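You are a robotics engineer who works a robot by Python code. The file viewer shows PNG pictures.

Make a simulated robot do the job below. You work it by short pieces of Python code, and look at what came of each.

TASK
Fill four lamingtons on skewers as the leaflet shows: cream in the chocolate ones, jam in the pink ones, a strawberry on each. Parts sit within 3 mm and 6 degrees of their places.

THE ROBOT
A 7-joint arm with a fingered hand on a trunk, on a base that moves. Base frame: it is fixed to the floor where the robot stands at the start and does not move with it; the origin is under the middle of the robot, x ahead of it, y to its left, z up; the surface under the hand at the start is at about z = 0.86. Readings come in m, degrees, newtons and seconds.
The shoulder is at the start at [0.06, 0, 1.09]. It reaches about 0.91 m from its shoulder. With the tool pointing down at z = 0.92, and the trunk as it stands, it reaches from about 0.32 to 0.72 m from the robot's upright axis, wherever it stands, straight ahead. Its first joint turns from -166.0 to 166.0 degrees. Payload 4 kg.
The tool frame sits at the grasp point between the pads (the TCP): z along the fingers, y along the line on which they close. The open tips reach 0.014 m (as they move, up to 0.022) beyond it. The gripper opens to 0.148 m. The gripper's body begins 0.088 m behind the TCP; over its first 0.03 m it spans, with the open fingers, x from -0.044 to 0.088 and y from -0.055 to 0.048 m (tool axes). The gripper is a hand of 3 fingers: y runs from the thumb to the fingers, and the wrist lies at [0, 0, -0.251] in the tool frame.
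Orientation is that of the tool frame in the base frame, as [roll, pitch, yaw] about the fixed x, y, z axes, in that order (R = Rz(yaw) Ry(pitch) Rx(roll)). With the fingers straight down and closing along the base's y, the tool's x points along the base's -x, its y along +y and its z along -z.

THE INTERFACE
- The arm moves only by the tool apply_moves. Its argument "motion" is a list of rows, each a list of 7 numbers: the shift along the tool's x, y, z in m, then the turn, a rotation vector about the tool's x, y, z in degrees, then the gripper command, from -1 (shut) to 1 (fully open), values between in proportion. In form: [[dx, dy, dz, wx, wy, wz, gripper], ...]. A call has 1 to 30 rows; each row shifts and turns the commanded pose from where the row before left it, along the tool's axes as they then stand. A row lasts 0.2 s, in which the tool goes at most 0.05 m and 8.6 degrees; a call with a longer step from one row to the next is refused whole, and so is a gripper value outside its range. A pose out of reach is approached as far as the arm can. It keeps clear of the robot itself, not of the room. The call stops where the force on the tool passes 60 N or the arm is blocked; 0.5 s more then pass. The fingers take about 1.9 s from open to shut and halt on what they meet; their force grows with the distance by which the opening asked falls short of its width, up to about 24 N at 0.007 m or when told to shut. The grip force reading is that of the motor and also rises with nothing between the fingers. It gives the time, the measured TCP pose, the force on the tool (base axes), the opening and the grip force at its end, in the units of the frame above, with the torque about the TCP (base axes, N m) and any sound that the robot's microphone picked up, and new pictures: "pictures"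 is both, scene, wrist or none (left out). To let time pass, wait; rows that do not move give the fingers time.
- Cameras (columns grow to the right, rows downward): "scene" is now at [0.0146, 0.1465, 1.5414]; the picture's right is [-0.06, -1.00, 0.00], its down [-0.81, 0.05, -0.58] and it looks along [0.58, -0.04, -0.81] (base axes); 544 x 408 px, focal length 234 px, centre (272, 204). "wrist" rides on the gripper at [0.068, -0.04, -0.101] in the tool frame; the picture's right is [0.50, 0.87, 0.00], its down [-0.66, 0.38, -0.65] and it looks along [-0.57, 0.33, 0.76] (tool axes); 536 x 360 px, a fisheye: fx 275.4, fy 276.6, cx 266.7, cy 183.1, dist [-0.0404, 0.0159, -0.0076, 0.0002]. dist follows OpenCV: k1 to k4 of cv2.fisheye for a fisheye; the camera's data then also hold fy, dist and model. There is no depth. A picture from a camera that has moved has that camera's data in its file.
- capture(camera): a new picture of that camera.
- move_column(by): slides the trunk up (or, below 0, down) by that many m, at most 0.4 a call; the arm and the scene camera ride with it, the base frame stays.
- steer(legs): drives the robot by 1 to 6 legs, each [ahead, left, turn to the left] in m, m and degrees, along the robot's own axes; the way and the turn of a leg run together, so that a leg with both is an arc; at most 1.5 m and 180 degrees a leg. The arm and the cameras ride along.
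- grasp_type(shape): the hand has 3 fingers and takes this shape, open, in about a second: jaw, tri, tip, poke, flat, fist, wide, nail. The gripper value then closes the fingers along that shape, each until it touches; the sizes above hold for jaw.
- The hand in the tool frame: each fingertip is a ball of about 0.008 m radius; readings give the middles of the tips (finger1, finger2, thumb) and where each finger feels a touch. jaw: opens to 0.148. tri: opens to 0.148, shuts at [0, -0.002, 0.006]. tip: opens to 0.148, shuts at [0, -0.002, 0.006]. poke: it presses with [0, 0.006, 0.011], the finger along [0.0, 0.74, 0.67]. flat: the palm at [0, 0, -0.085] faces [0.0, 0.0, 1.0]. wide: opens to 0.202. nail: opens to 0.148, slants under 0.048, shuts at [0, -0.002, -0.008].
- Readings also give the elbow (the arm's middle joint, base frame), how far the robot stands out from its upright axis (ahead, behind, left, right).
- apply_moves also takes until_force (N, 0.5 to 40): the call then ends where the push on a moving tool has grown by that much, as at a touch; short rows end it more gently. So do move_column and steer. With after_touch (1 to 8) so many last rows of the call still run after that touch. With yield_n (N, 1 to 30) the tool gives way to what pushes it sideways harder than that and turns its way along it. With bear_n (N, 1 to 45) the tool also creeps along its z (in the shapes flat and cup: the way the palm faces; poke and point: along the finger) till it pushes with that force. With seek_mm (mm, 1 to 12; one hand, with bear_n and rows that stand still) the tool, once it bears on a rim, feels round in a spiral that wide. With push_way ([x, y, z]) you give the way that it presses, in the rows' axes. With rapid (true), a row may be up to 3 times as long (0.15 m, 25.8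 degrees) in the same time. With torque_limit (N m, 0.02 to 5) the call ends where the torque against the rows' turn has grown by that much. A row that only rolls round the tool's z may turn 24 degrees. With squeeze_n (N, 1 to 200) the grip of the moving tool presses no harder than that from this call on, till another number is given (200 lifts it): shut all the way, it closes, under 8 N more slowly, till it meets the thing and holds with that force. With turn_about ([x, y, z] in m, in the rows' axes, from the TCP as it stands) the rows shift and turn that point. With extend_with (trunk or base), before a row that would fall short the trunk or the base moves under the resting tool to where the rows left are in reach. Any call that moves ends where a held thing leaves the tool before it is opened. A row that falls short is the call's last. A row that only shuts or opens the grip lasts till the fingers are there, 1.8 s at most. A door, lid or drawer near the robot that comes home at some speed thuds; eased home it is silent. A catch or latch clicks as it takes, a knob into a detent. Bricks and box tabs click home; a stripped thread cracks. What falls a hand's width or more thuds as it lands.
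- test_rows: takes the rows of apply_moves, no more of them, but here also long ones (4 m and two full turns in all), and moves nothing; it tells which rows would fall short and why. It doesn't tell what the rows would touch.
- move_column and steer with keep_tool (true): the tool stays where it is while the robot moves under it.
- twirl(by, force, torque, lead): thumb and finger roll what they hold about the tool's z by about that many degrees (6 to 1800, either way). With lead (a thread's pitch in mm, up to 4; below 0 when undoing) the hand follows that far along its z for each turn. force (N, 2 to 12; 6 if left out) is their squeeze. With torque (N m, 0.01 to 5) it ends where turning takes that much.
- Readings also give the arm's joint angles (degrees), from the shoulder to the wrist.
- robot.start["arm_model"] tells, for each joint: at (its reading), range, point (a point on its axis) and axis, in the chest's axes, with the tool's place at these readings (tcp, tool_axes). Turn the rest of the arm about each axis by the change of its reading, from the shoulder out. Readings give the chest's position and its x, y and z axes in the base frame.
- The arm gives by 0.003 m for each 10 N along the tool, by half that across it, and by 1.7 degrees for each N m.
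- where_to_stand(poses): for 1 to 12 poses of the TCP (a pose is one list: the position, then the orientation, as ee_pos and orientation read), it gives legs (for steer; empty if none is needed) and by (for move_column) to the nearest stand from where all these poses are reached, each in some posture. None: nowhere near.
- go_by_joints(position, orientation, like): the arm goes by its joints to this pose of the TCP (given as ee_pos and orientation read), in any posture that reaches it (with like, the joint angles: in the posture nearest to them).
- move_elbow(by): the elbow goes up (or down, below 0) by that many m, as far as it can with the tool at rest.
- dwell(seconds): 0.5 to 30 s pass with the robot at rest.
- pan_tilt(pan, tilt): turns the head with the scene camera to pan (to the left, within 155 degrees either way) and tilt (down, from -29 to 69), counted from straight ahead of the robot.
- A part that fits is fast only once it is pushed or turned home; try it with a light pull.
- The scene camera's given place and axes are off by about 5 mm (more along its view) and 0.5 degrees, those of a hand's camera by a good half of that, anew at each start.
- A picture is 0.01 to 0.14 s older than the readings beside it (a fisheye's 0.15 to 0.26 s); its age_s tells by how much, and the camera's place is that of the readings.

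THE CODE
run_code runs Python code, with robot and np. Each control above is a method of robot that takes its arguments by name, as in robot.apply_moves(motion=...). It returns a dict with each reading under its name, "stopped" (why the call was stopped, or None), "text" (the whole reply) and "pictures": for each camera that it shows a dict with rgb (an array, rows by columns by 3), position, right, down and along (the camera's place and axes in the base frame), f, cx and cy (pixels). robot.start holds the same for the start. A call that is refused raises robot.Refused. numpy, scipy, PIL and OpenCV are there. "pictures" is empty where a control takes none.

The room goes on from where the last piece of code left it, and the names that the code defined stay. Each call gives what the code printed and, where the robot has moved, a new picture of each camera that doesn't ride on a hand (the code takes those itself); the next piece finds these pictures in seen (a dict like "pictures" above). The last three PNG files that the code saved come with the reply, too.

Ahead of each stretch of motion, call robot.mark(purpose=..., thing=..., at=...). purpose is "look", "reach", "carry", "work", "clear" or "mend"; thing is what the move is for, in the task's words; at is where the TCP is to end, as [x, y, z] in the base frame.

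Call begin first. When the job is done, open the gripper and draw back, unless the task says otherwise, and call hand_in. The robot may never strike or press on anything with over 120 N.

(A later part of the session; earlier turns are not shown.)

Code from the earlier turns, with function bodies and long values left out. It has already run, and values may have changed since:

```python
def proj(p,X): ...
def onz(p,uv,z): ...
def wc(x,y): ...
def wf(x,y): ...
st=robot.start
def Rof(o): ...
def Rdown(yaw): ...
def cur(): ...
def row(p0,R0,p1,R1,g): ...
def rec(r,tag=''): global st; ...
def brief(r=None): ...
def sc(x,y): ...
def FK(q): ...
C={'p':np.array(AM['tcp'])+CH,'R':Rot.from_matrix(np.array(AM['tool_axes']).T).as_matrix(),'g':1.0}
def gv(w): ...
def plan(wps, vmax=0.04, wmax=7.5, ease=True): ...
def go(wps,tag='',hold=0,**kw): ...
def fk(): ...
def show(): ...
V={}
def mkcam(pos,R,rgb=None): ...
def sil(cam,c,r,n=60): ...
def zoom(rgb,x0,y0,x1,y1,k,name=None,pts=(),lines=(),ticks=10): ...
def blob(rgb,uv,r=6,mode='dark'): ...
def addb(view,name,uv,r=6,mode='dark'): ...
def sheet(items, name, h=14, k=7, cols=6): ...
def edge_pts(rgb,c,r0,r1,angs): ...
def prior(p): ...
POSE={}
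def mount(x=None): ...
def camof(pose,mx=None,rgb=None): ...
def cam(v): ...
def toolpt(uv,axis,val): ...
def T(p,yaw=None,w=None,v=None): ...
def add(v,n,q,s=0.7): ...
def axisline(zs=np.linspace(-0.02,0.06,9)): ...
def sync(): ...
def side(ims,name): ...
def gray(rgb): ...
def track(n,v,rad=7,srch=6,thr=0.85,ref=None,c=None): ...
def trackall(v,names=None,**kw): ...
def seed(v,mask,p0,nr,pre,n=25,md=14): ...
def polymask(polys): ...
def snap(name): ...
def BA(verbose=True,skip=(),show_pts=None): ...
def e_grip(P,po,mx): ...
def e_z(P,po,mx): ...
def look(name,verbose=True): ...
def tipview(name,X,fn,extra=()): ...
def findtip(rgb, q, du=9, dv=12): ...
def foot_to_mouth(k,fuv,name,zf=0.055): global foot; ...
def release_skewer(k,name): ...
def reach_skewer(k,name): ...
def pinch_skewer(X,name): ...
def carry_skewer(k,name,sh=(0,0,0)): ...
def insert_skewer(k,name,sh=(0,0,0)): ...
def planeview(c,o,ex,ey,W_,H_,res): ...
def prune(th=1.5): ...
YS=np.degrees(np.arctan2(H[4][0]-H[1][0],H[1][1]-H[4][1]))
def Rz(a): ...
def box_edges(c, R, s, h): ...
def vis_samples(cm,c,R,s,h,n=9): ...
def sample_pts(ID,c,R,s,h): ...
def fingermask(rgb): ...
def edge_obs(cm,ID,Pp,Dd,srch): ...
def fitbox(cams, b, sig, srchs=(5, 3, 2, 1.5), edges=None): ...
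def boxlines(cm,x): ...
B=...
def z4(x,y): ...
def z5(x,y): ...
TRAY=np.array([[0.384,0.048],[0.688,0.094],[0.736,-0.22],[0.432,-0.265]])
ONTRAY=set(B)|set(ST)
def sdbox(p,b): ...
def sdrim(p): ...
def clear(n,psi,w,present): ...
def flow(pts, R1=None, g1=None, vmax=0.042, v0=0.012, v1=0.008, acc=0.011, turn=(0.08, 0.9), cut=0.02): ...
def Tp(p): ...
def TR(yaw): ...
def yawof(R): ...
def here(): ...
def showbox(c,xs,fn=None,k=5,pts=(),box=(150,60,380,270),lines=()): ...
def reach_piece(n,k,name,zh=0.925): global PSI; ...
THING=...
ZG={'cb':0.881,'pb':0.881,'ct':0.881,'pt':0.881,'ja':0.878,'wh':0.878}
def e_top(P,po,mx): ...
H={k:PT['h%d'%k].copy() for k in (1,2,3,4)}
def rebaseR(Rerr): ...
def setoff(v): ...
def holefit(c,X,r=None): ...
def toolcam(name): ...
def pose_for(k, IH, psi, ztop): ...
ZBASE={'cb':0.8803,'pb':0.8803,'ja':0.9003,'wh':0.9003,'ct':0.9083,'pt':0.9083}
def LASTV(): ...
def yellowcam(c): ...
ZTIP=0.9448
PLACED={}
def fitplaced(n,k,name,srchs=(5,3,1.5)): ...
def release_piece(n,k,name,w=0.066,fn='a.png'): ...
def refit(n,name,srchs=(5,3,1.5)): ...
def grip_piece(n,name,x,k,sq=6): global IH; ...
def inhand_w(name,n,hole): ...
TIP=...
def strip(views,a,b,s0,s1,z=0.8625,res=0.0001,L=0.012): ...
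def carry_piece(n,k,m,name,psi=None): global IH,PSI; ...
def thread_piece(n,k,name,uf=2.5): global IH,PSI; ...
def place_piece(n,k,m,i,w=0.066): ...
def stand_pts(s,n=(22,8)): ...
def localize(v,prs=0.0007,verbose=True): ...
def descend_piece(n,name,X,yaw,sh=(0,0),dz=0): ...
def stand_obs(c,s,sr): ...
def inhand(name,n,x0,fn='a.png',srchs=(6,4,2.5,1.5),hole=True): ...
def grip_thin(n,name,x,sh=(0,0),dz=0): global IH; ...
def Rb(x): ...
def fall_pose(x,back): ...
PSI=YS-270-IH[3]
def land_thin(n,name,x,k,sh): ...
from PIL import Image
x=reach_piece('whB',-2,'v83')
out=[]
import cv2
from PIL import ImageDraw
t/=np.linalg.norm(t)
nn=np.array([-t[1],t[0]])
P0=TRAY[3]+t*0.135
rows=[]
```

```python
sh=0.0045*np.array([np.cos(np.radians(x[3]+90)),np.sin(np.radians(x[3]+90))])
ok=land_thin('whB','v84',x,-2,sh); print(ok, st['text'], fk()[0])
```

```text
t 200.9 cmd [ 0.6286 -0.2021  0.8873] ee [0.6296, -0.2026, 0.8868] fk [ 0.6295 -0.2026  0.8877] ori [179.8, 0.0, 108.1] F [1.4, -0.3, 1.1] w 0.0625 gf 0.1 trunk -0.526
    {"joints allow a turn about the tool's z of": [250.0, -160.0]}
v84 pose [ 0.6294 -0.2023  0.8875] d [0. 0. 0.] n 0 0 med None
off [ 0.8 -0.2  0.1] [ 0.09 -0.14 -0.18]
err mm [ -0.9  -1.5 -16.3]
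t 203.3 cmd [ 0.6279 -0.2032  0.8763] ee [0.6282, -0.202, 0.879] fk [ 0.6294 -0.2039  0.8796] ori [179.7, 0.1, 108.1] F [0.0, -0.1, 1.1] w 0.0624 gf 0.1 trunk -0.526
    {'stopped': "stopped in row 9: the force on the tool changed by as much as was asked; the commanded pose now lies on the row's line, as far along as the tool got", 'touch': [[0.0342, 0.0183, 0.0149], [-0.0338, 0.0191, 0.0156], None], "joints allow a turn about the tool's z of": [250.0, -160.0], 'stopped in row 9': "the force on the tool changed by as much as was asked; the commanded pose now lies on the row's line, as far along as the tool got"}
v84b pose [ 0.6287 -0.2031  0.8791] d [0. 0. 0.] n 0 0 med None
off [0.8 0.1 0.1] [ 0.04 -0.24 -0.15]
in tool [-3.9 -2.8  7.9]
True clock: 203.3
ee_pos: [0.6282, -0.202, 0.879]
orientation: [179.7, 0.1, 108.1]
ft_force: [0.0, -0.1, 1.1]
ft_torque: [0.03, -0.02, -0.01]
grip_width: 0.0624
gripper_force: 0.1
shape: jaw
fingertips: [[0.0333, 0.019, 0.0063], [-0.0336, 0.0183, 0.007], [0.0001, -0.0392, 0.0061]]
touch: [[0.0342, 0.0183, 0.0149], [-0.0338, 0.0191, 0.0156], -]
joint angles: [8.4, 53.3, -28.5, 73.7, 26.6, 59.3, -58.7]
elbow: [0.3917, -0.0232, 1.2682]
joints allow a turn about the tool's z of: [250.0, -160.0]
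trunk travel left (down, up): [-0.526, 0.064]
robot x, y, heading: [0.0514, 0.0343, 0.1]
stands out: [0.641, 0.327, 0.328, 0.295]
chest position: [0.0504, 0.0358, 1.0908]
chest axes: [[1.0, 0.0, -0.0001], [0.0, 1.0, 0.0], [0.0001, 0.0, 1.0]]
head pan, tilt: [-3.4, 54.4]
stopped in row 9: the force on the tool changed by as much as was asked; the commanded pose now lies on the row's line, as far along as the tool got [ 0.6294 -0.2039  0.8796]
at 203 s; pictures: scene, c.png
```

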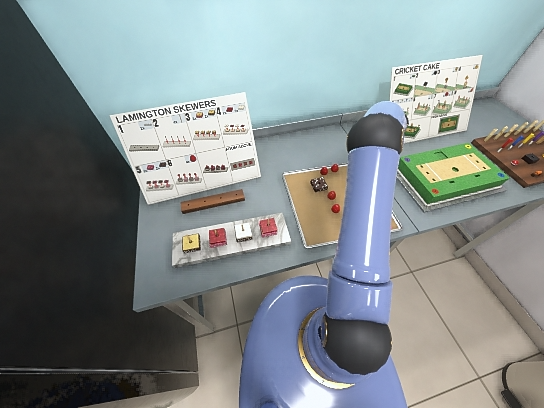

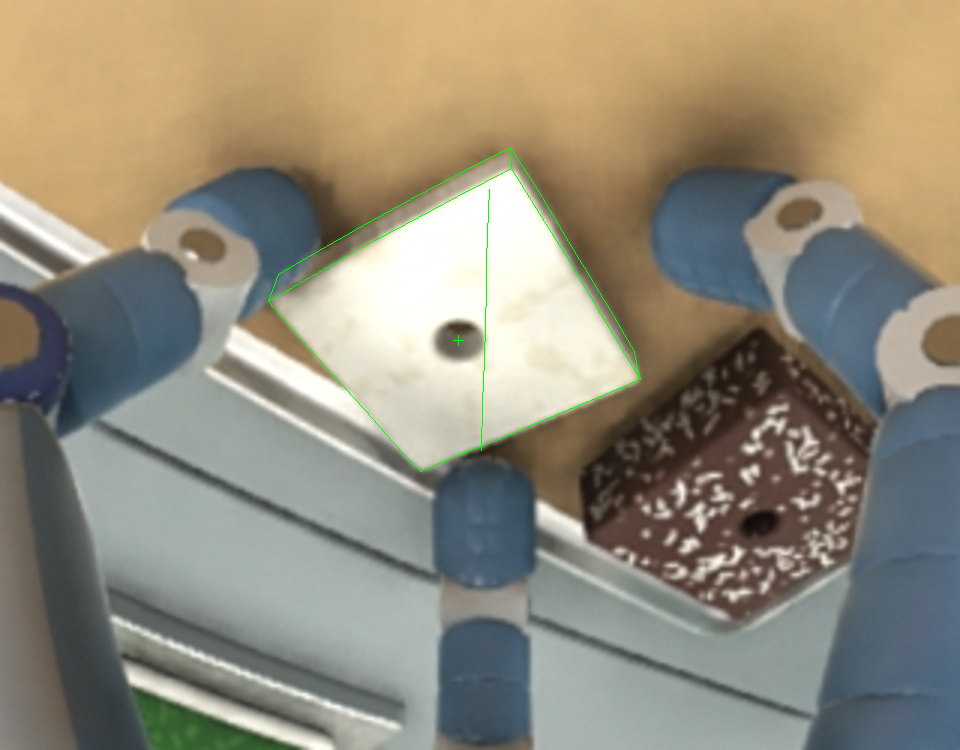

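```python
go([(C['p']+[0,0,0.0004],None,None),(C['p']+[0,0,0.0004],None,gv(0.031))],hold=2,squeeze_n=5)
print(st['text'])
snap('v84g'); e=Rdown(0)@np.array([-0.0039,-0.0028,0.0083])
IH=inhand('v84g','whB',[e[0],e[1],e[2],-30])
```

```text
t 204.7 cmd [ 0.6279 -0.2032  0.8794] ee [0.6283, -0.204, 0.8798] fk [ 0.6289 -0.2032  0.8806] ori [179.7, 0.1, 108.1] F [-0.1, 0.4, 1.0] w 0.0472 gf 5.3 trunk -0.526
    {'mean force': [0.01, 0.11, 0.52], 'touch': [[0.0179, 0.0102, 0.0065], [-0.0248, 0.0132, 0.007], [-0.0026, -0.0281, 0.0071]], "joints allow a turn about the tool's z of": [250.0, -160.0]}
clock: 204.7
ee_pos: [0.6283, -0.204, 0.8798]
orientation: [179.7, 0.1, 108.1]
ft_force: [-0.1, 0.4, 1.0]
mean force: [0.01, 0.11, 0.52]
ft_torque: [0.02, 0.02, 0.01]
grip_width: 0.0472
gripper_force: 5.3
shape: jaw
fingertips: [[0.023, 0.0132, 0.0047], [-0.0278, 0.0177, 0.0061], [0.0003, -0.0328, 0.0058]]
touch: [[0.0179, 0.0102, 0.0065], [-0.0248, 0.0132, 0.007], [-0.0026, -0.0281, 0.0071]]
joint angles: [8.3, 53.1, -28.5, 73.9, 26.5, 59.3, -58.7]
elbow: [0.3916, -0.0243, 1.2671]
joints allow a turn about the tool's z of: [250.0, -160.0]
trunk travel left (down, up): [-0.526, 0.064]
robot x, y, heading: [0.0514, 0.0343, 0.1]
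stands out: [0.638, 0.327, 0.328, 0.294]
chest position: [0.0503, 0.0359, 1.0908]
chest axes: [[1.0, 0.0001, 0.0], [-0.0001, 1.0, -0.0001], [0.0, 0.0001, 1.0]]
head pan, tilt: [-3.4, 54.4]
inhand [ 2.8 -1.6 -8.2] yaw -28.6 side 46.2 tilt -0.0 0.2 31 0.21 hole [ 2.9 -1.6 -8.2]
at 205 s; pictures: scene, a.png
```

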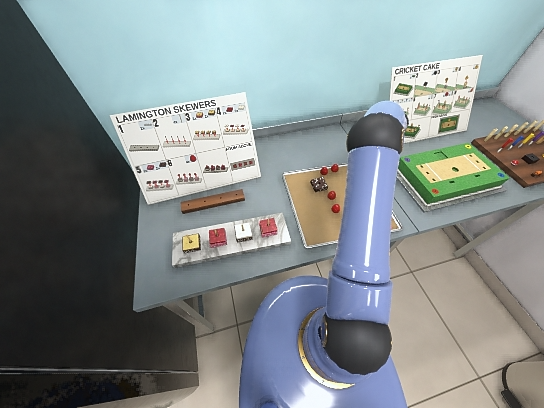

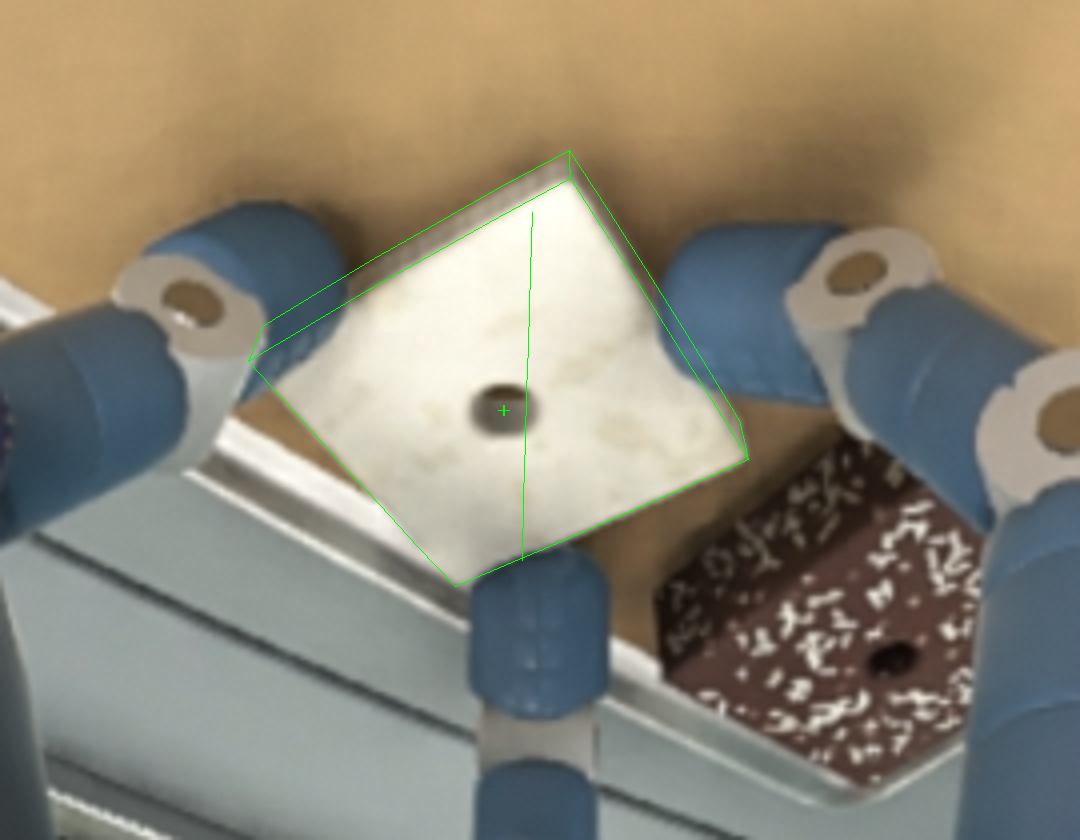

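```python
carry_piece('whB',1,-1,'v85'); print(st['text'], PSI)
```

```text
t 209.3 cmd [0.3953 0.4072 0.9659] ee [0.3974, 0.406, 0.9642] fk [0.3969 0.4067 0.966 ] ori [-180.0, -0.1, 128.4] F [-0.2, 0.1, -0.4] w 0.0461 gf 5.2 trunk -0.526
    {'touch': [[0.0185, 0.0094, 0.0086], [-0.0253, 0.0121, 0.0062], [-0.0034, -0.0283, 0.0085]], "joints allow a turn about the tool's z of": [200.0, -230.0]}
v85 pose [0.3967 0.4078 0.9678] d [-0.09  1.11  2.54] n 8 18 med 0.07
off [1.4 0.6 1.9] [ 0.02  0.   -0.04]
inhand [ 2.9 -2.4 -8.3] yaw -30.1 side 45.8 tilt 0.5 -0.3 28 0.21 hole [ 4.  -1.5 -8.3]
piece over [0.3967 0.4041 0.9595] err to tip mm [ 0.  -0.1] yaw err -1.6
clock: 209.3
ee_pos: [0.3974, 0.406, 0.9642]
orientation: [-180.0, -0.1, 128.4]
ft_force: [-0.2, 0.1, -0.4]
ft_torque: [-0.02, -0.01, -0.03]
grip_width: 0.0461
gripper_force: 5.2
shape: jaw
fingertips: [[0.023, 0.0132, 0.0047], [-0.0286, 0.0171, 0.0061], [0.0003, -0.0328, 0.0058]]
touch: [[0.0185, 0.0094, 0.0086], [-0.0253, 0.0121, 0.0062], [-0.0034, -0.0283, 0.0085]]
joint angles: [-65.5, 27.9, -17.2, 98.5, 9.8, 55.1, 6.2]
elbow: [0.1977, 0.2029, 1.3709]
joints allow a turn about the tool's z of: [200.0, -230.0]
trunk travel left (down, up): [-0.526, 0.064]
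robot x, y, heading: [0.0514, 0.0343, 0.1]
stands out: [0.416, 0.327, 0.439, 0.294]
chest position: [0.0498, 0.0341, 1.0909]
chest axes: [[1.0, 0.0, -0.0001], [0.0, 1.0, -0.0002], [0.0001, 0.0002, 1.0]]
head pan, tilt: [-3.4, 54.4] -51.60069408428037
at 209 s; pictures: scene, a.png
```

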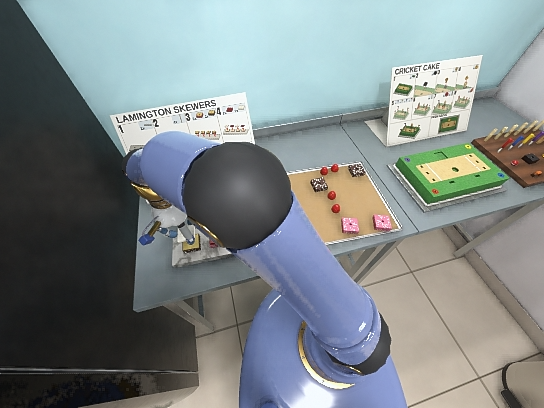

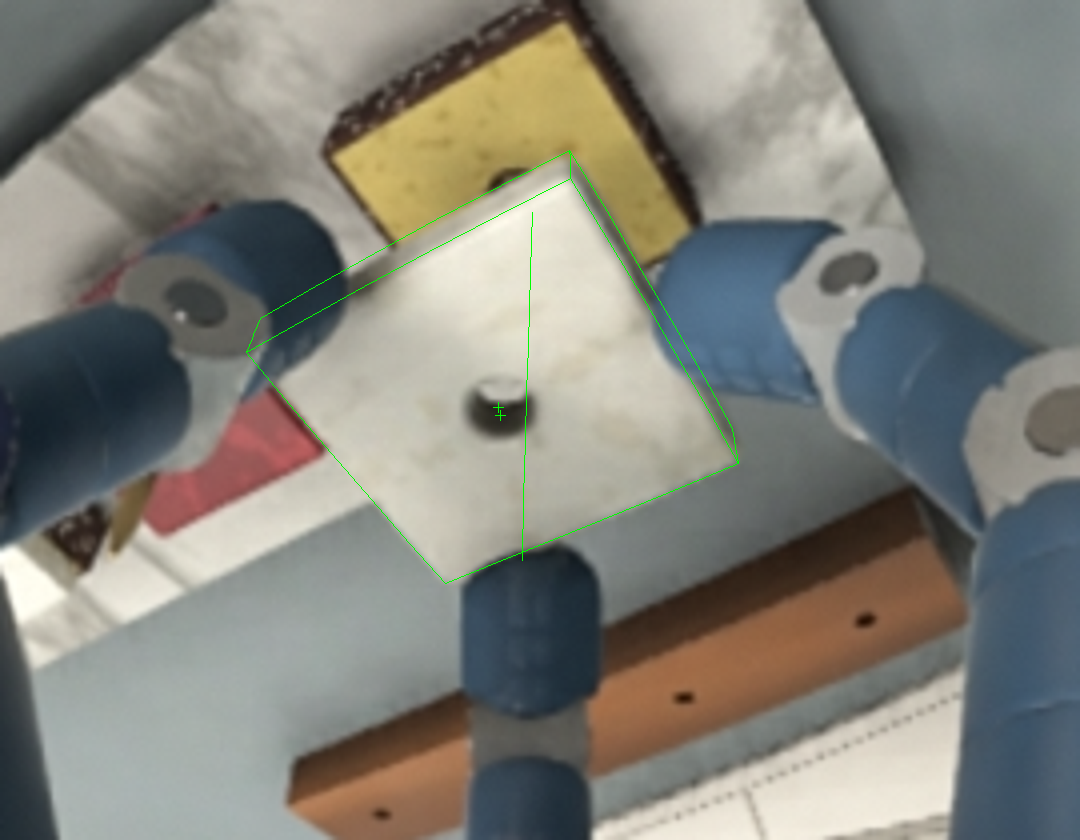

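```python
ok=thread_piece('whB',1,'v86'); print(ok, st['text'])
```

```text
t 212.5 cmd [0.3953 0.4079 0.9077] ee [0.3962, 0.4069, 0.9164] fk [0.3959 0.4077 0.9171] ori [-179.9, 0.0, 129.7] F [0.2, 0.2, 1.6] w 0.0469 gf 5.0 trunk -0.526
    {'stopped': "stopped in row 13: the force on the tool changed by as much as was asked; the commanded pose now lies on the row's line, as far along as the tool got", 'touch': [[0.0171, 0.0096, 0.0066], [-0.026, 0.0117, 0.0072], [-0.0029, -0.0281, 0.0072]], "joints allow a turn about the tool's z of": [210.0, -230.0], 'stopped in row 13': "the force on the tool changed by as much as was asked; the commanded pose now lies on the row's line, as far along as the tool got"}
v86 pose [0.3954 0.4081 0.9167] d [-0.12  0.55  0.19] n 6 18 med 0.07
off [0.1 0.3 2.3] [ 0.02  0.09 -0.11]
inhand [ 2.4 -3.5 -8.2] yaw -29.0 side 46.3 tilt 5.5 -0.3 25 0.23 hole [ 2.4 -3.5 -8.2]
piece top at [0.3943 0.404  0.9085] want z 0.9073 err mm [-2.6 -0.7] yaw err 1.1
False clock: 212.5
ee_pos: [0.3962, 0.4069, 0.9164]
orientation: [-179.9, 0.0, 129.7]
ft_force: [0.2, 0.2, 1.6]
ft_torque: [-0.01, 0.05, 0.0]
grip_width: 0.0469
gripper_force: 5.0
shape: jaw
fingertips: [[0.023, 0.0132, 0.0047], [-0.0289, 0.0169, 0.0061], [0.0003, -0.0328, 0.0058]]
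touch: [[0.0171, 0.0096, 0.0066], [-0.026, 0.0117, 0.0072], [-0.0029, -0.0281, 0.0072]]
joint angles: [-64.1, 32.3, -15.2, 101.0, 11.0, 48.2, 3.9]
elbow: [0.2128, 0.2226, 1.3578]
joints allow a turn about the tool's z of: [210.0, -230.0]
trunk travel left (down, up): [-0.526, 0.064]
robot x, y, heading: [0.0514, 0.0343, 0.1]
stands out: [0.415, 0.327, 0.441, 0.294]
chest position: [0.0497, 0.034, 1.0909]
chest axes: [[1.0, 0.0, 0.0], [0.0, 1.0, -0.0001], [0.0, 0.0001, 1.0]]
head pan, tilt: [-3.4, 54.4]
stopped in row 13: the force on the tool changed by as much as was asked; the commanded pose now lies on the row's line, as far along as the tool got
at 212 s; pictures: scene, b.png
```

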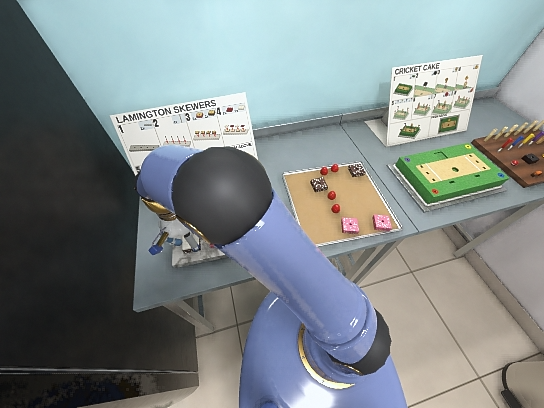

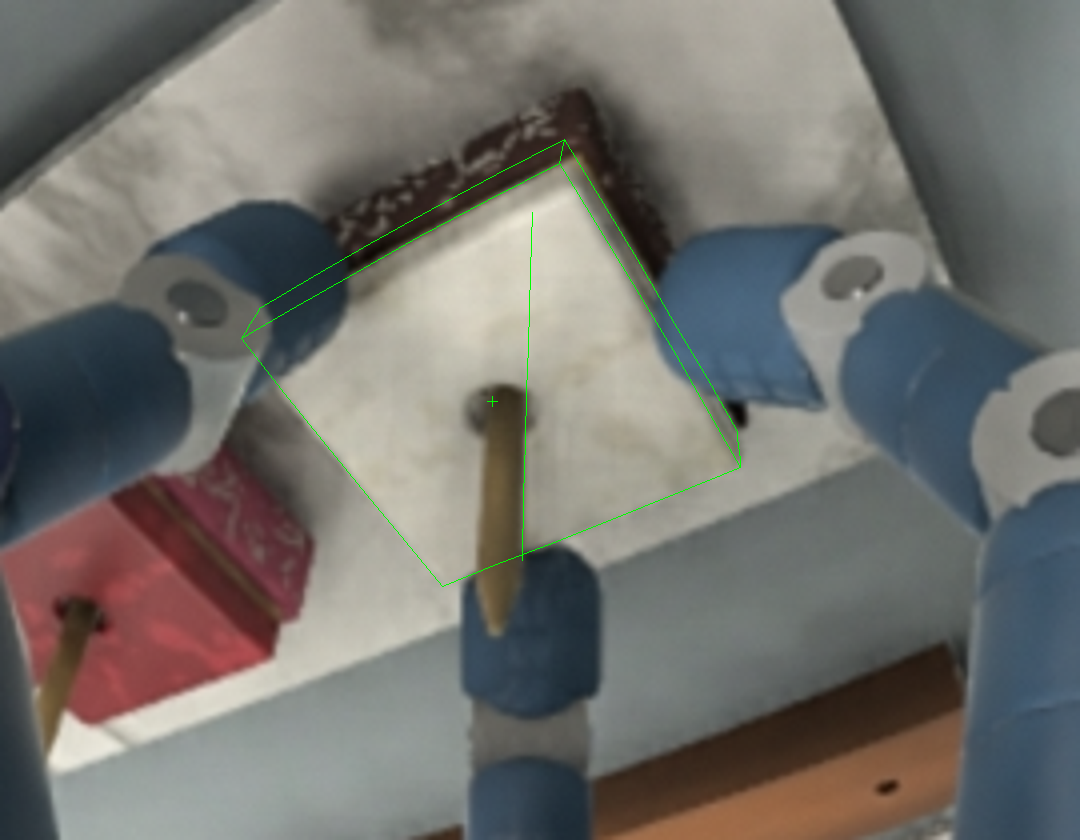

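```python
c=cam('v86'); X=onz(c,(255.0,162.2),0.9085); print(np.round((X-H[1])[:2]*1e3,1), np.round((onz(c,(130+496/4,60+634/4),ZTIP)-H[1])[:2]*1e3,1), PLACED['cbA'][:4]-np.r_[H[1][:2],0,YS])
if np.linalg.norm((X-H[1])[:2])<0.0019: release_piece('whB',1,'v87',0.062)
```

```text
[-0.8 -0.1] [0.5 0.3] [-0.0006  0.0008  0.8998 -0.3628]
t 214.9 cmd [0.3953 0.4079 0.9697] ee [0.3947, 0.4073, 0.9726] fk [0.3965 0.4073 0.9733] ori [180.0, 0.0, 129.7] F [-0.3, 0.0, 0.5] w 0.0613 gf 0.1 trunk -0.526
    {"joints allow a turn about the tool's z of": [210.0, -230.0]}
v87 pose [0.395  0.4079 0.971 ] d [-0.55  0.42 -1.91] n 9 22 med 0.06
off [-0.3  0.1  1.3] [ 0.1   0.04 -0.13]
PLACED whB 1 err mm [-1.7 -1.1] z 0.9068 yaw err 0.4 side 46.8 32 0.22
at 215 s; pictures: scene, a.png
```

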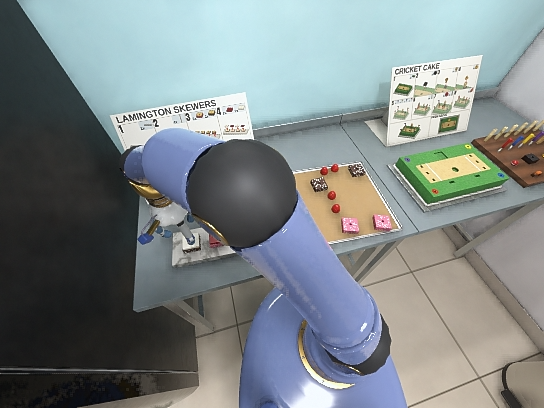

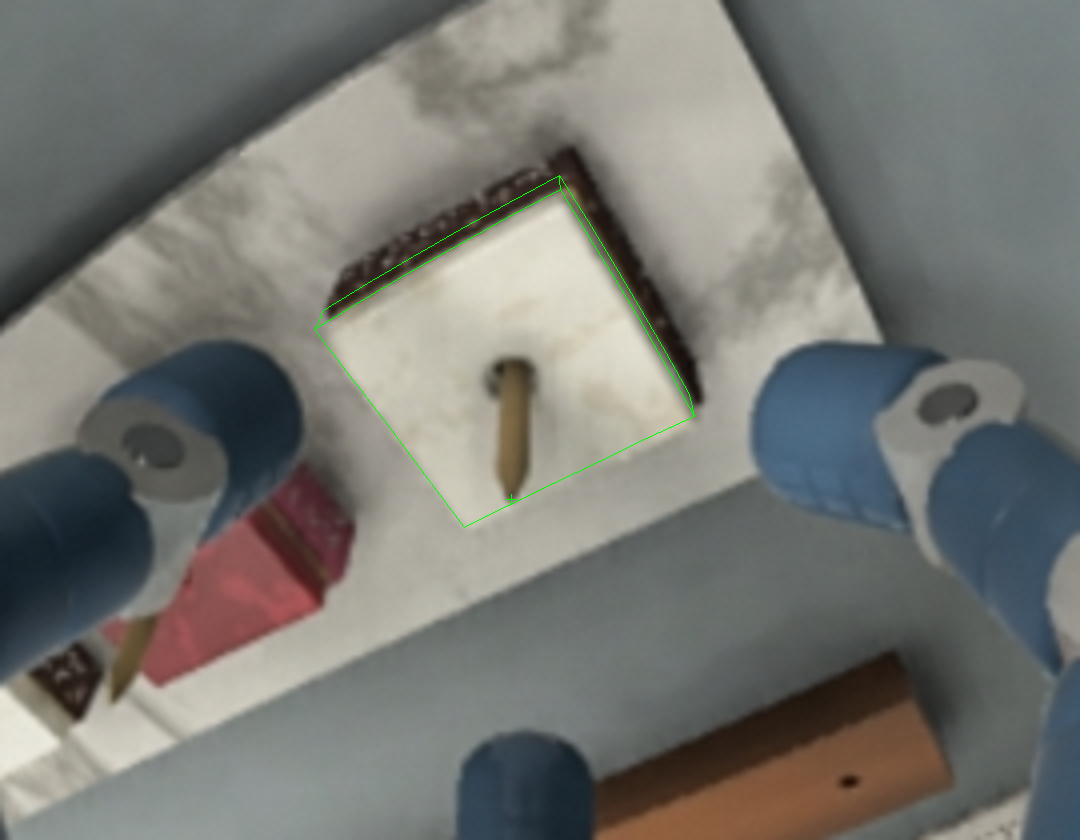

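```python
c=cam('v87'); X=onz(c,(257.7,114.5),0.9070); print('whB by hole',np.round((X-H[1])[:2]*1e3,1))
TIP[1]=onz(c,(257.8,144.6),ZTIP); print(np.round((TIP[1]-H[1])[:2]*1e3,1))
print(ONTRAY)
# ctB from the last close views
for v in ['v83','v84']:
    x_=refit('ctB',v)
showbox(cam('v84'),[x_],'a.png',k=4,box=(250,120,420,300))
for n in ['ptA','ptB','ctA','ctB']:
    print(n,B[n][:4])
    for k in range(-4,2): print('   ',k,round(B[n][3]+30*k),clear(n,B[n][3]+30*k,0.066,ONTRAY))
print(THING,ZG,ZBASE)
```

```text
whB by hole [ 0.3 -1. ]
[0.3 0.2]
{'ptB', 'ptA', 'st4', 'ctA', 'st3', 'ctB', 'st1', 'st2'}
ctB fit [ 0.6936 -0.1906  0.8808  8.9236  0.0477  0.0205] 32 0.16 hole [ 0.6921 -0.1885  0.8808] shift mm [ 1.5 -2.1]
ctB fit [ 0.6931 -0.1893  0.8808  9.0333  0.049   0.0234] 47 0.26 hole [ 0.6921 -0.1885  0.8808] shift mm [ 1.  -0.8]
ptA [ 0.4453 -0.1002  0.8808 -7.4774]
    -4 -127 ((np.float64(0.0007391458408446058), 'st1'), array([80., 26.,  8.]))
    -3 -97 ((np.float64(0.010304405306062069), 'st1'), array([69., 48., -3.]))
    -2 -67 ((np.float64(0.033809128008101555), 'st1'), array([50., 68., -4.]))
    -1 -37 ((np.float64(0.018603910497201934), 'st1'), array([28., 79.,  7.]))
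    0 -7 ((np.float64(0.000738820415257916), 'st1'), array([ 8., 80., 26.]))
    1 23 ((np.float64(0.010305423604267382), 'st1'), array([-3., 69., 48.]))
ptB [ 0.452  -0.2091  0.8808 -9.2193]
    -4 -129 ((np.float64(0.048407794358858364), 'ptA'), array([62., 11., -1.]))
    -3 -99 ((np.float64(0.038246147091534476), 'ptA'), array([ 60.,  10., -13.]))
    -2 -69 ((np.float64(0.026157008817278234), 'ptA'), array([ 41.,  21., -14.]))
    -1 -39 ((np.float64(0.03173612430805749), 'ptA'), array([19., 39., -4.]))
    0 -9 ((np.float64(0.04840783065360291), 'ptA'), array([-1., 62., 11.]))
    1 21 ((np.float64(0.03824513153998713), 'ptA'), array([-13.,  60.,  10.]))
ctA [ 0.6262 -0.0289  0.8808 12.9069]
    -4 -107 ((np.float64(0.02658943414119696), 'st3'), array([44., 76., 94.]))
    -3 -77 ((np.float64(0.0030298348697882227), 'st3'), array([ 61.,  55., 116.]))
    -2 -47 ((np.float64(-0.004602921239688303), 'st3'), array([ 69.,  41., 115.]))
    -1 -17 ((np.float64(0.01620709119770456), 'st3'), array([77., 37., 98.]))
    0 13 ((np.float64(0.02659002583455753), 'st3'), array([94., 44., 76.]))
    1 43 ((np.float64(0.0030298433745453365), 'st3'), array([116.,  61.,  55.]))
ctB [ 0.6921 -0.1885  0.8808  9.5486]
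    -4 -110 ((np.float64(0.03922672236711309), 'st4'), array([ 2., -5., 58.]))
    -3 -80 ((np.float64(0.019000668098812644), 'st4'), array([18.,  1., 37.]))
    -2 -50 ((np.float64(0.018213808175757226), 'st4'), array([39.,  1., 15.]))
    -1 -20 ((np.float64(0.03775557263703215), 'st4'), array([61., -4., -0.]))
    0 10 ((np.float64(0.03922555485945566), 'st4'), array([58.,  2., -5.]))
    1 40 ((np.float64(0.019000015029481745), 'st4'), array([37., 18.,  1.]))
{'cb': 'chocolate bottom half', 'pb': 'pink bottom half', 'ja': 'jam layer', 'wh': 'cream layer', 'ct': 'chocolate top half', 'pt': 'pink top half', 'st': 'strawberry'} {'cb': 0.881, 'pb': 0.881, 'ct': 0.881, 'pt': 0.881, 'ja': 0.8803, 'wh': 0.8803} {'cb': 0.8803, 'pb': 0.8803, 'ja': 0.8993, 'wh': 0.8993, 'ct': 0.9073, 'pt': 0.9073}
at 215 s; pictures: a.png
```

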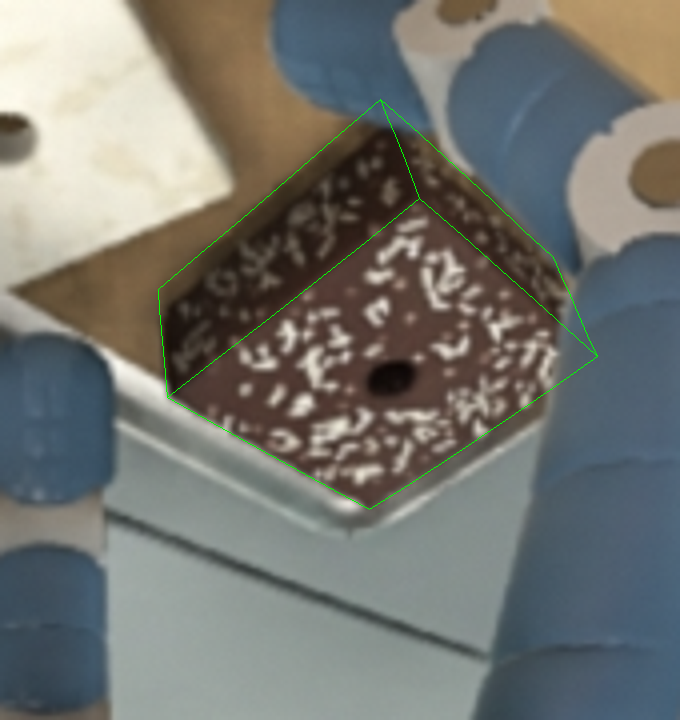

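```python
def grip_piece(n,name,x,k,sq=6,w=0.040):
    global IH
    c,X2=descend_piece(n,name,x[:3],x[3]); po=POSE[name]; e=Rdown(0)@po[1].T@(X2-po[0])
    if np.linalg.norm(e[:2])>0.0028 or st['stopped'] or abs(st['ft_force'][2])>2.5:
        showbox(c,[np.r_[X2,x[3:6]]],'a.png',k=3,box=(100,50,420,300),pts=[proj(c,X2)],lines=[axisline()]); return False
    go([(C['p'],None,gv(w))],hold=2,squeeze_n=sq)
    snap(name+'g'); IH=inhand(name+'g',n,[0,0,e[2]+0.0005,-30*k+90*round(k/3)]); return all(t is not None for t in st.get('touch',[None]))
B['ctB'][:2]=[0.6933,-0.1898]; B['ctB'][3]=9.0
WOPEN=0.066
x=reach_piece('ctB',-2,'v88')
q,X=holefit(cam('v88'),x[:3]); print(q,X)
Image.fromarray(V['v88']['rgb']).resize((1072,720),Image.LANCZOS).save('now.png')
```

```text
t 219.2 cmd [ 0.6936 -0.1899  0.9237] ee [0.6917, -0.1906, 0.926] fk [ 0.6933 -0.1906  0.927 ] ori [-180.0, -0.2, 129.0] F [-0.7, 0.3, 1.2] w 0.0658 gf 0.1 trunk -0.526
    {"joints allow a turn about the tool's z of": [250.0, -110.0]}
v88 pose [ 0.6926 -0.1905  0.9265] d [0. 0. 0.] n 0 0 med None
off [-1.  -0.6  2.8] [ 0.13  0.1  -0.02]
ctB fit [ 0.6948 -0.1906  0.8808  8.9471  0.0528  0.019 ] 55 0.14 hole [ 0.6933 -0.1898  0.8808] shift mm [ 1.5 -0.8]
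[264.3843 122.1227] [ 0.6924 -0.189   0.8808]
at 219 s; pictures: scene, a.png, now.png
```

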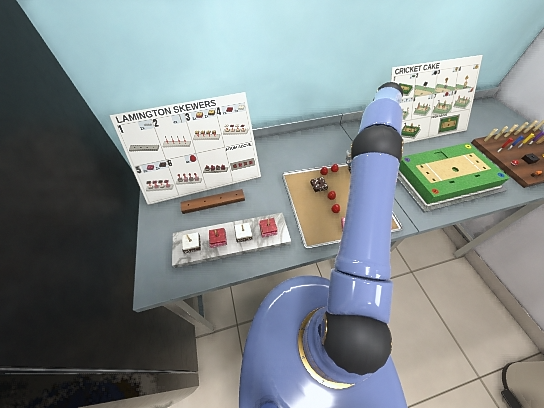

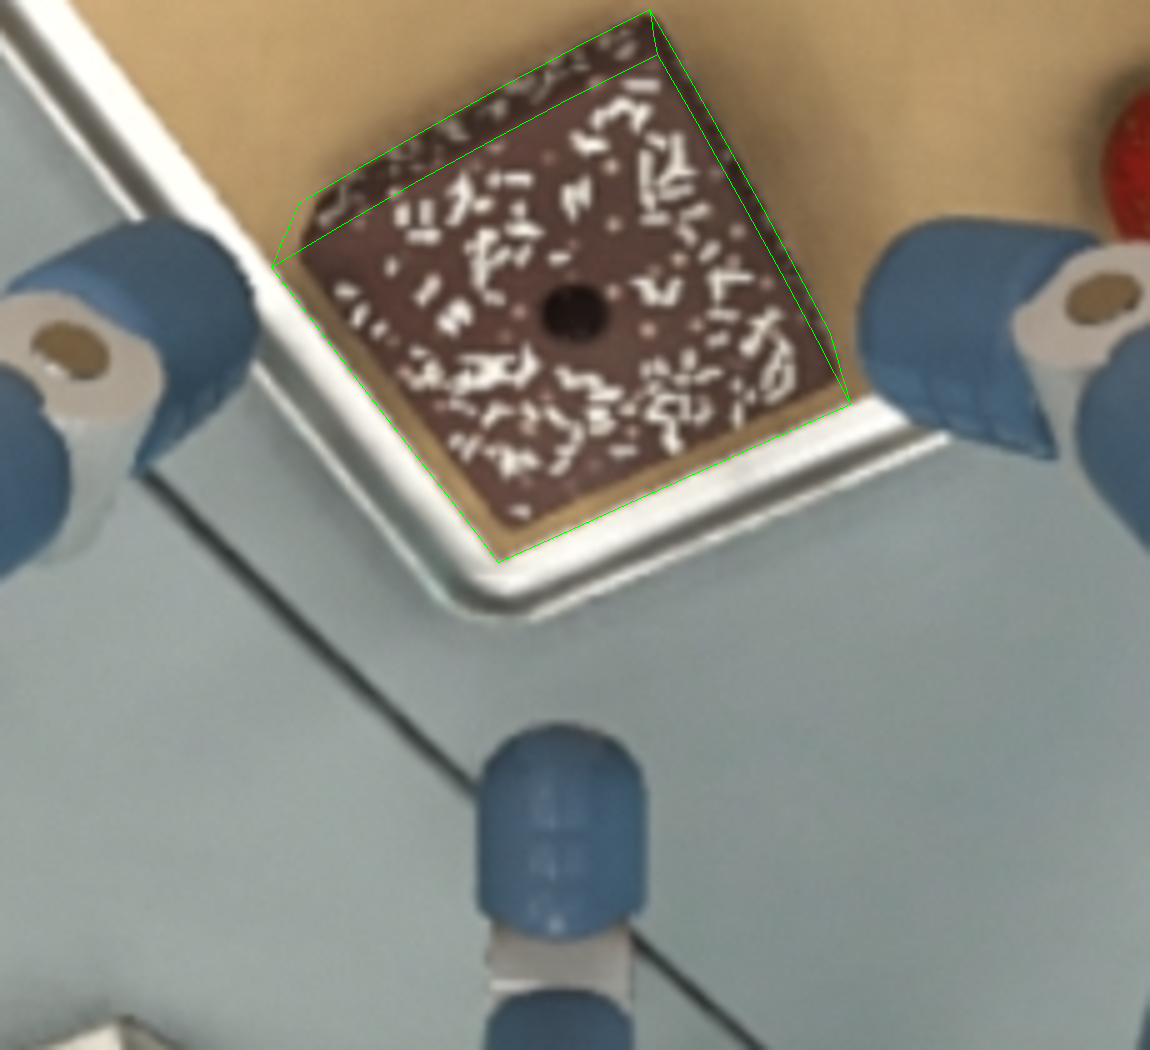

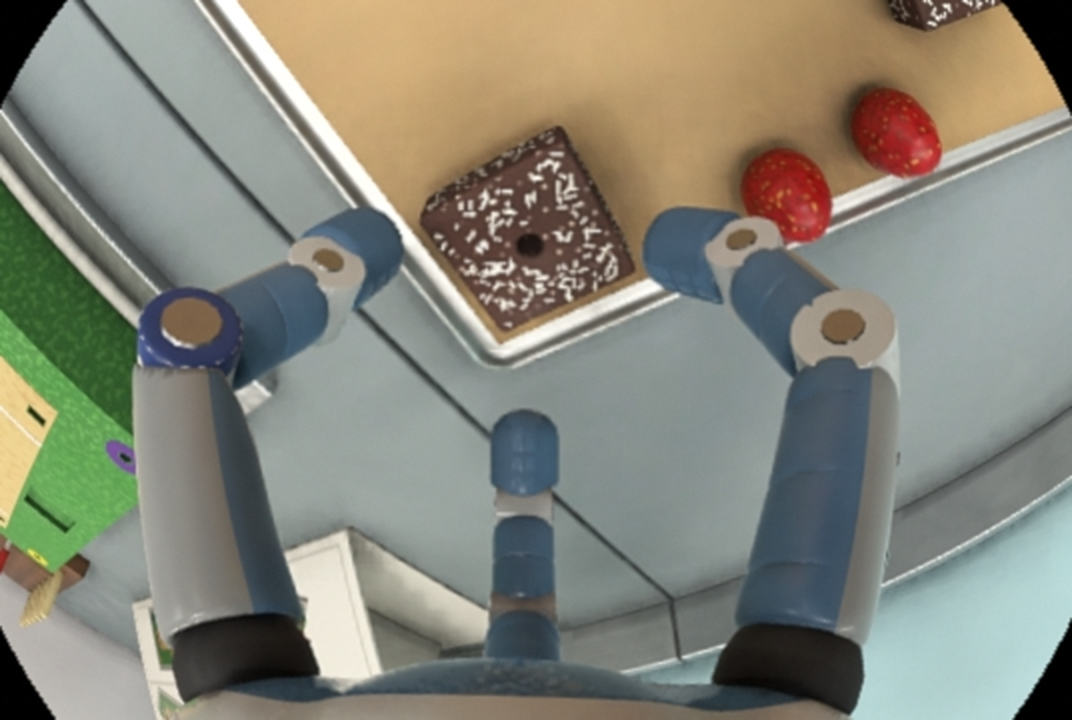

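```python
def refit(n,name,srchs=(3,2,1.5)):
    c=cam(name); b=B[n].copy(); q,X=holefit(c,b[:3])
    x,nn,e=fitbox([c],[*X,b[3],b[4],b[5]],[0.0007,0.0007,0.0002,4,0.0003,0.0003],srchs=srchs,edges=(0,1,2))
    print(n,'fit',x[:6],nn,round(e,2),'hole',X,'shift mm',np.round((x[:2]-b[:2])*1e3,1)); return x
x=refit('ctB','v88'); showbox(cam('v88'),[x],'c.png')
if np.linalg.norm(x[:2]-X[:2])<0.0012 and abs(x[3]-9)<2:
    ok=grip_piece('ctB','v89',x,-2); print(ok,st['text'])
```

```text
ctB fit [ 0.6927 -0.1891  0.8808  9.1694  0.0493  0.019 ] 60 0.21 hole [ 0.6924 -0.189   0.8808] shift mm [-0.6  0.7]
t 220.5 cmd [ 0.6937 -0.1885  0.8782] ee [0.6946, -0.1869, 0.8801] fk [ 0.6953 -0.1883  0.8815] ori [-180.0, -0.2, 129.0] F [-0.3, -0.1, 0.5] w 0.0658 gf 0.0 trunk -0.526
    {"joints allow a turn about the tool's z of": [250.0, -120.0]}
v89 pose [ 0.6948 -0.1879  0.8809] d [0. 0. 0.] n 0 0 med None
off [1.1 0.6 2.7] [ 0.06  0.06 -0.18]
hole [258.3747 167.1045] [ 0.6931 -0.1885  0.8808] in tool [ 0.0007 -0.0017  0.0001]
t 221.7 cmd [ 0.6937 -0.1885  0.8782] ee [0.6946, -0.187, 0.8804] fk [ 0.6953 -0.1883  0.8815] ori [-180.0, -0.2, 129.0] F [0.8, 0.8, 0.5] w 0.0549 gf 5.9 trunk -0.526
    {'mean force': [-0.1, 0.1, 0.1], 'touch': [[0.0215, 0.014, 0.005], [-0.0277, 0.0149, 0.0054], [-0.003, -0.0295, 0.0059]], "joints allow a turn about the tool's z of": [250.0, -120.0]}
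inhand [0.2 1.1 0.5] yaw -28.1 side 49.7 tilt -0.0 0.7 41 0.42 hole [-0.4  1.2  0.5]
True clock: 221.7
ee_pos: [0.6946, -0.187, 0.8804]
orientation: [-180.0, -0.2, 129.0]
ft_force: [0.8, 0.8, 0.5]
mean force: [-0.1, 0.1, 0.1]
ft_torque: [0.0, 0.02, -0.02]
grip_width: 0.0549
gripper_force: 5.9
shape: jaw
fingertips: [[0.0281, 0.0168, 0.0039], [-0.0312, 0.0189, 0.0064], [0.0, -0.0347, 0.0053]]
touch: [[0.0215, 0.014, 0.005], [-0.0277, 0.0149, 0.0054], [-0.003, -0.0295, 0.0059]]
joint angles: [12.3, 62.8, -20.7, 50.7, 19.6, 69.3, -68.3]
elbow: [0.4166, -0.0451, 1.2169]
joints allow a turn about the tool's z of: [250.0, -120.0]
trunk travel left (down, up): [-0.526, 0.064]
robot x, y, heading: [0.0514, 0.0343, 0.1]
stands out: [0.716, 0.327, 0.328, 0.294]
chest position: [0.0499, 0.0339, 1.0904]
chest axes: [[1.0, 0.0, -0.0002], [0.0, 1.0, 0.0], [0.0002, 0.0, 1.0]]
head pan, tilt: [-3.4, 54.4]
at 222 s; pictures: scene, c.png, a.png
```

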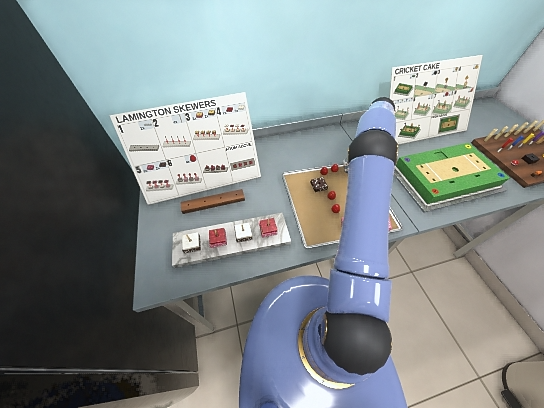

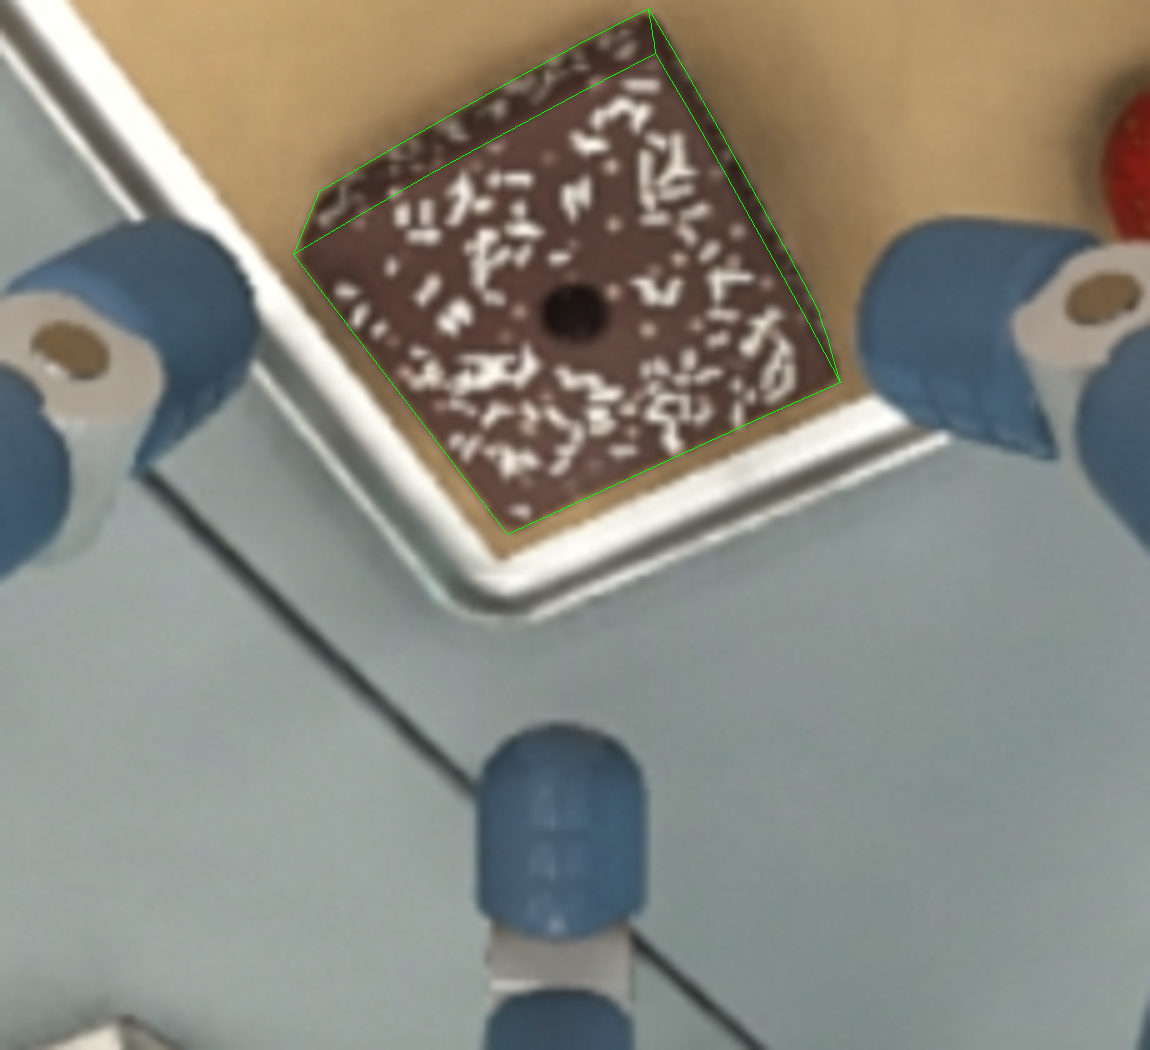

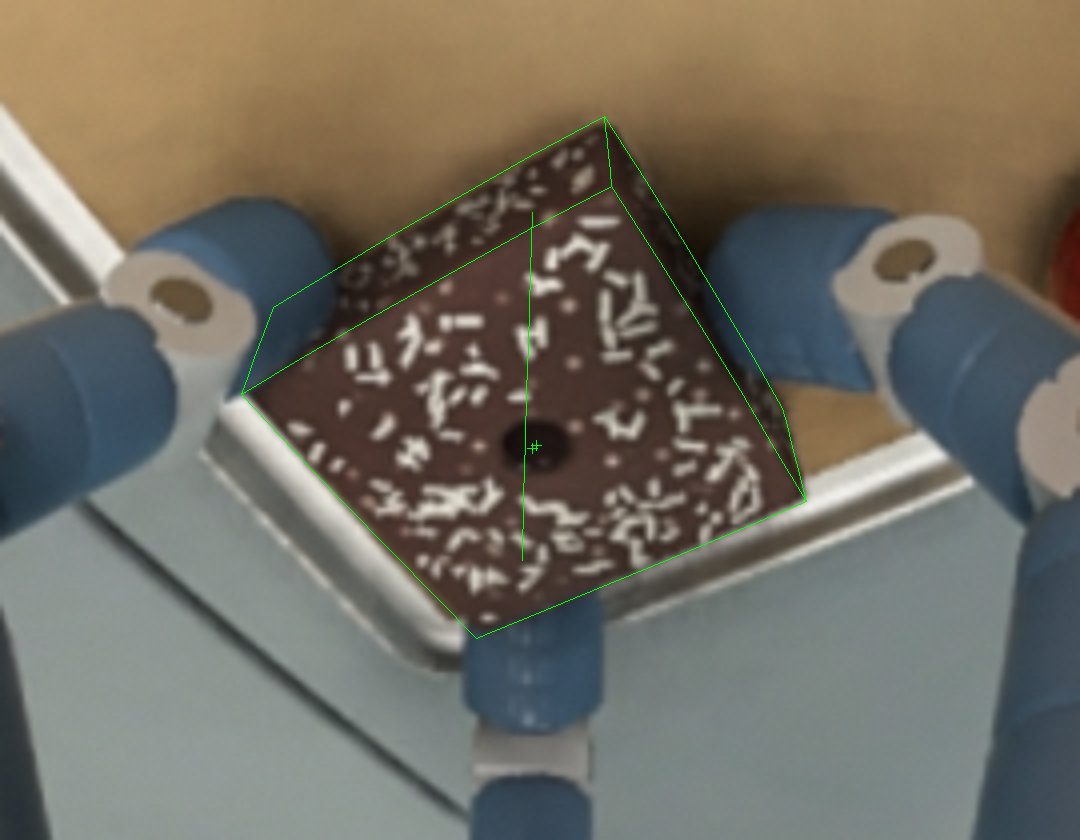

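```python
carry_piece('ctB',1,-1,'v90'); print(st['stopped'],st['touch'], PSI)
```

```text
t 226.8 cmd [0.395  0.4037 0.9655] ee [0.3943, 0.4031, 0.968] fk [0.3955 0.4024 0.9679] ori [-179.9, -0.1, 127.9] F [-0.3, -0.9, -1.0] w 0.0545 gf 5.8 trunk -0.526
    {'touch': [[0.0214, 0.0135, 0.0054], [-0.0273, 0.0125, 0.0044], [-0.0026, -0.0303, 0.0063]], "joints allow a turn about the tool's z of": [200.0, -230.0]}
v90 pose [0.3948 0.4038 0.9686] d [-0.5   1.3   0.72] n 8 20 med 0.09
off [-0.2  0.1  3.1] [ 0.1 -0.   0. ]
inhand [0.  1.  0.5] yaw -28.4 side 49.1 tilt 0.8 0.0 51 0.23 hole [0.2 1.  0.5]
piece over [0.3956 0.4044 0.9691] err to tip mm [-1.5 -0.5] yaw err -0.3
None [[0.0214, 0.0135, 0.0054], [-0.0273, 0.0125, 0.0044], [-0.0026, -0.0303, 0.0063]] -52.07489705021766
at 227 s; pictures: scene, a.png
```

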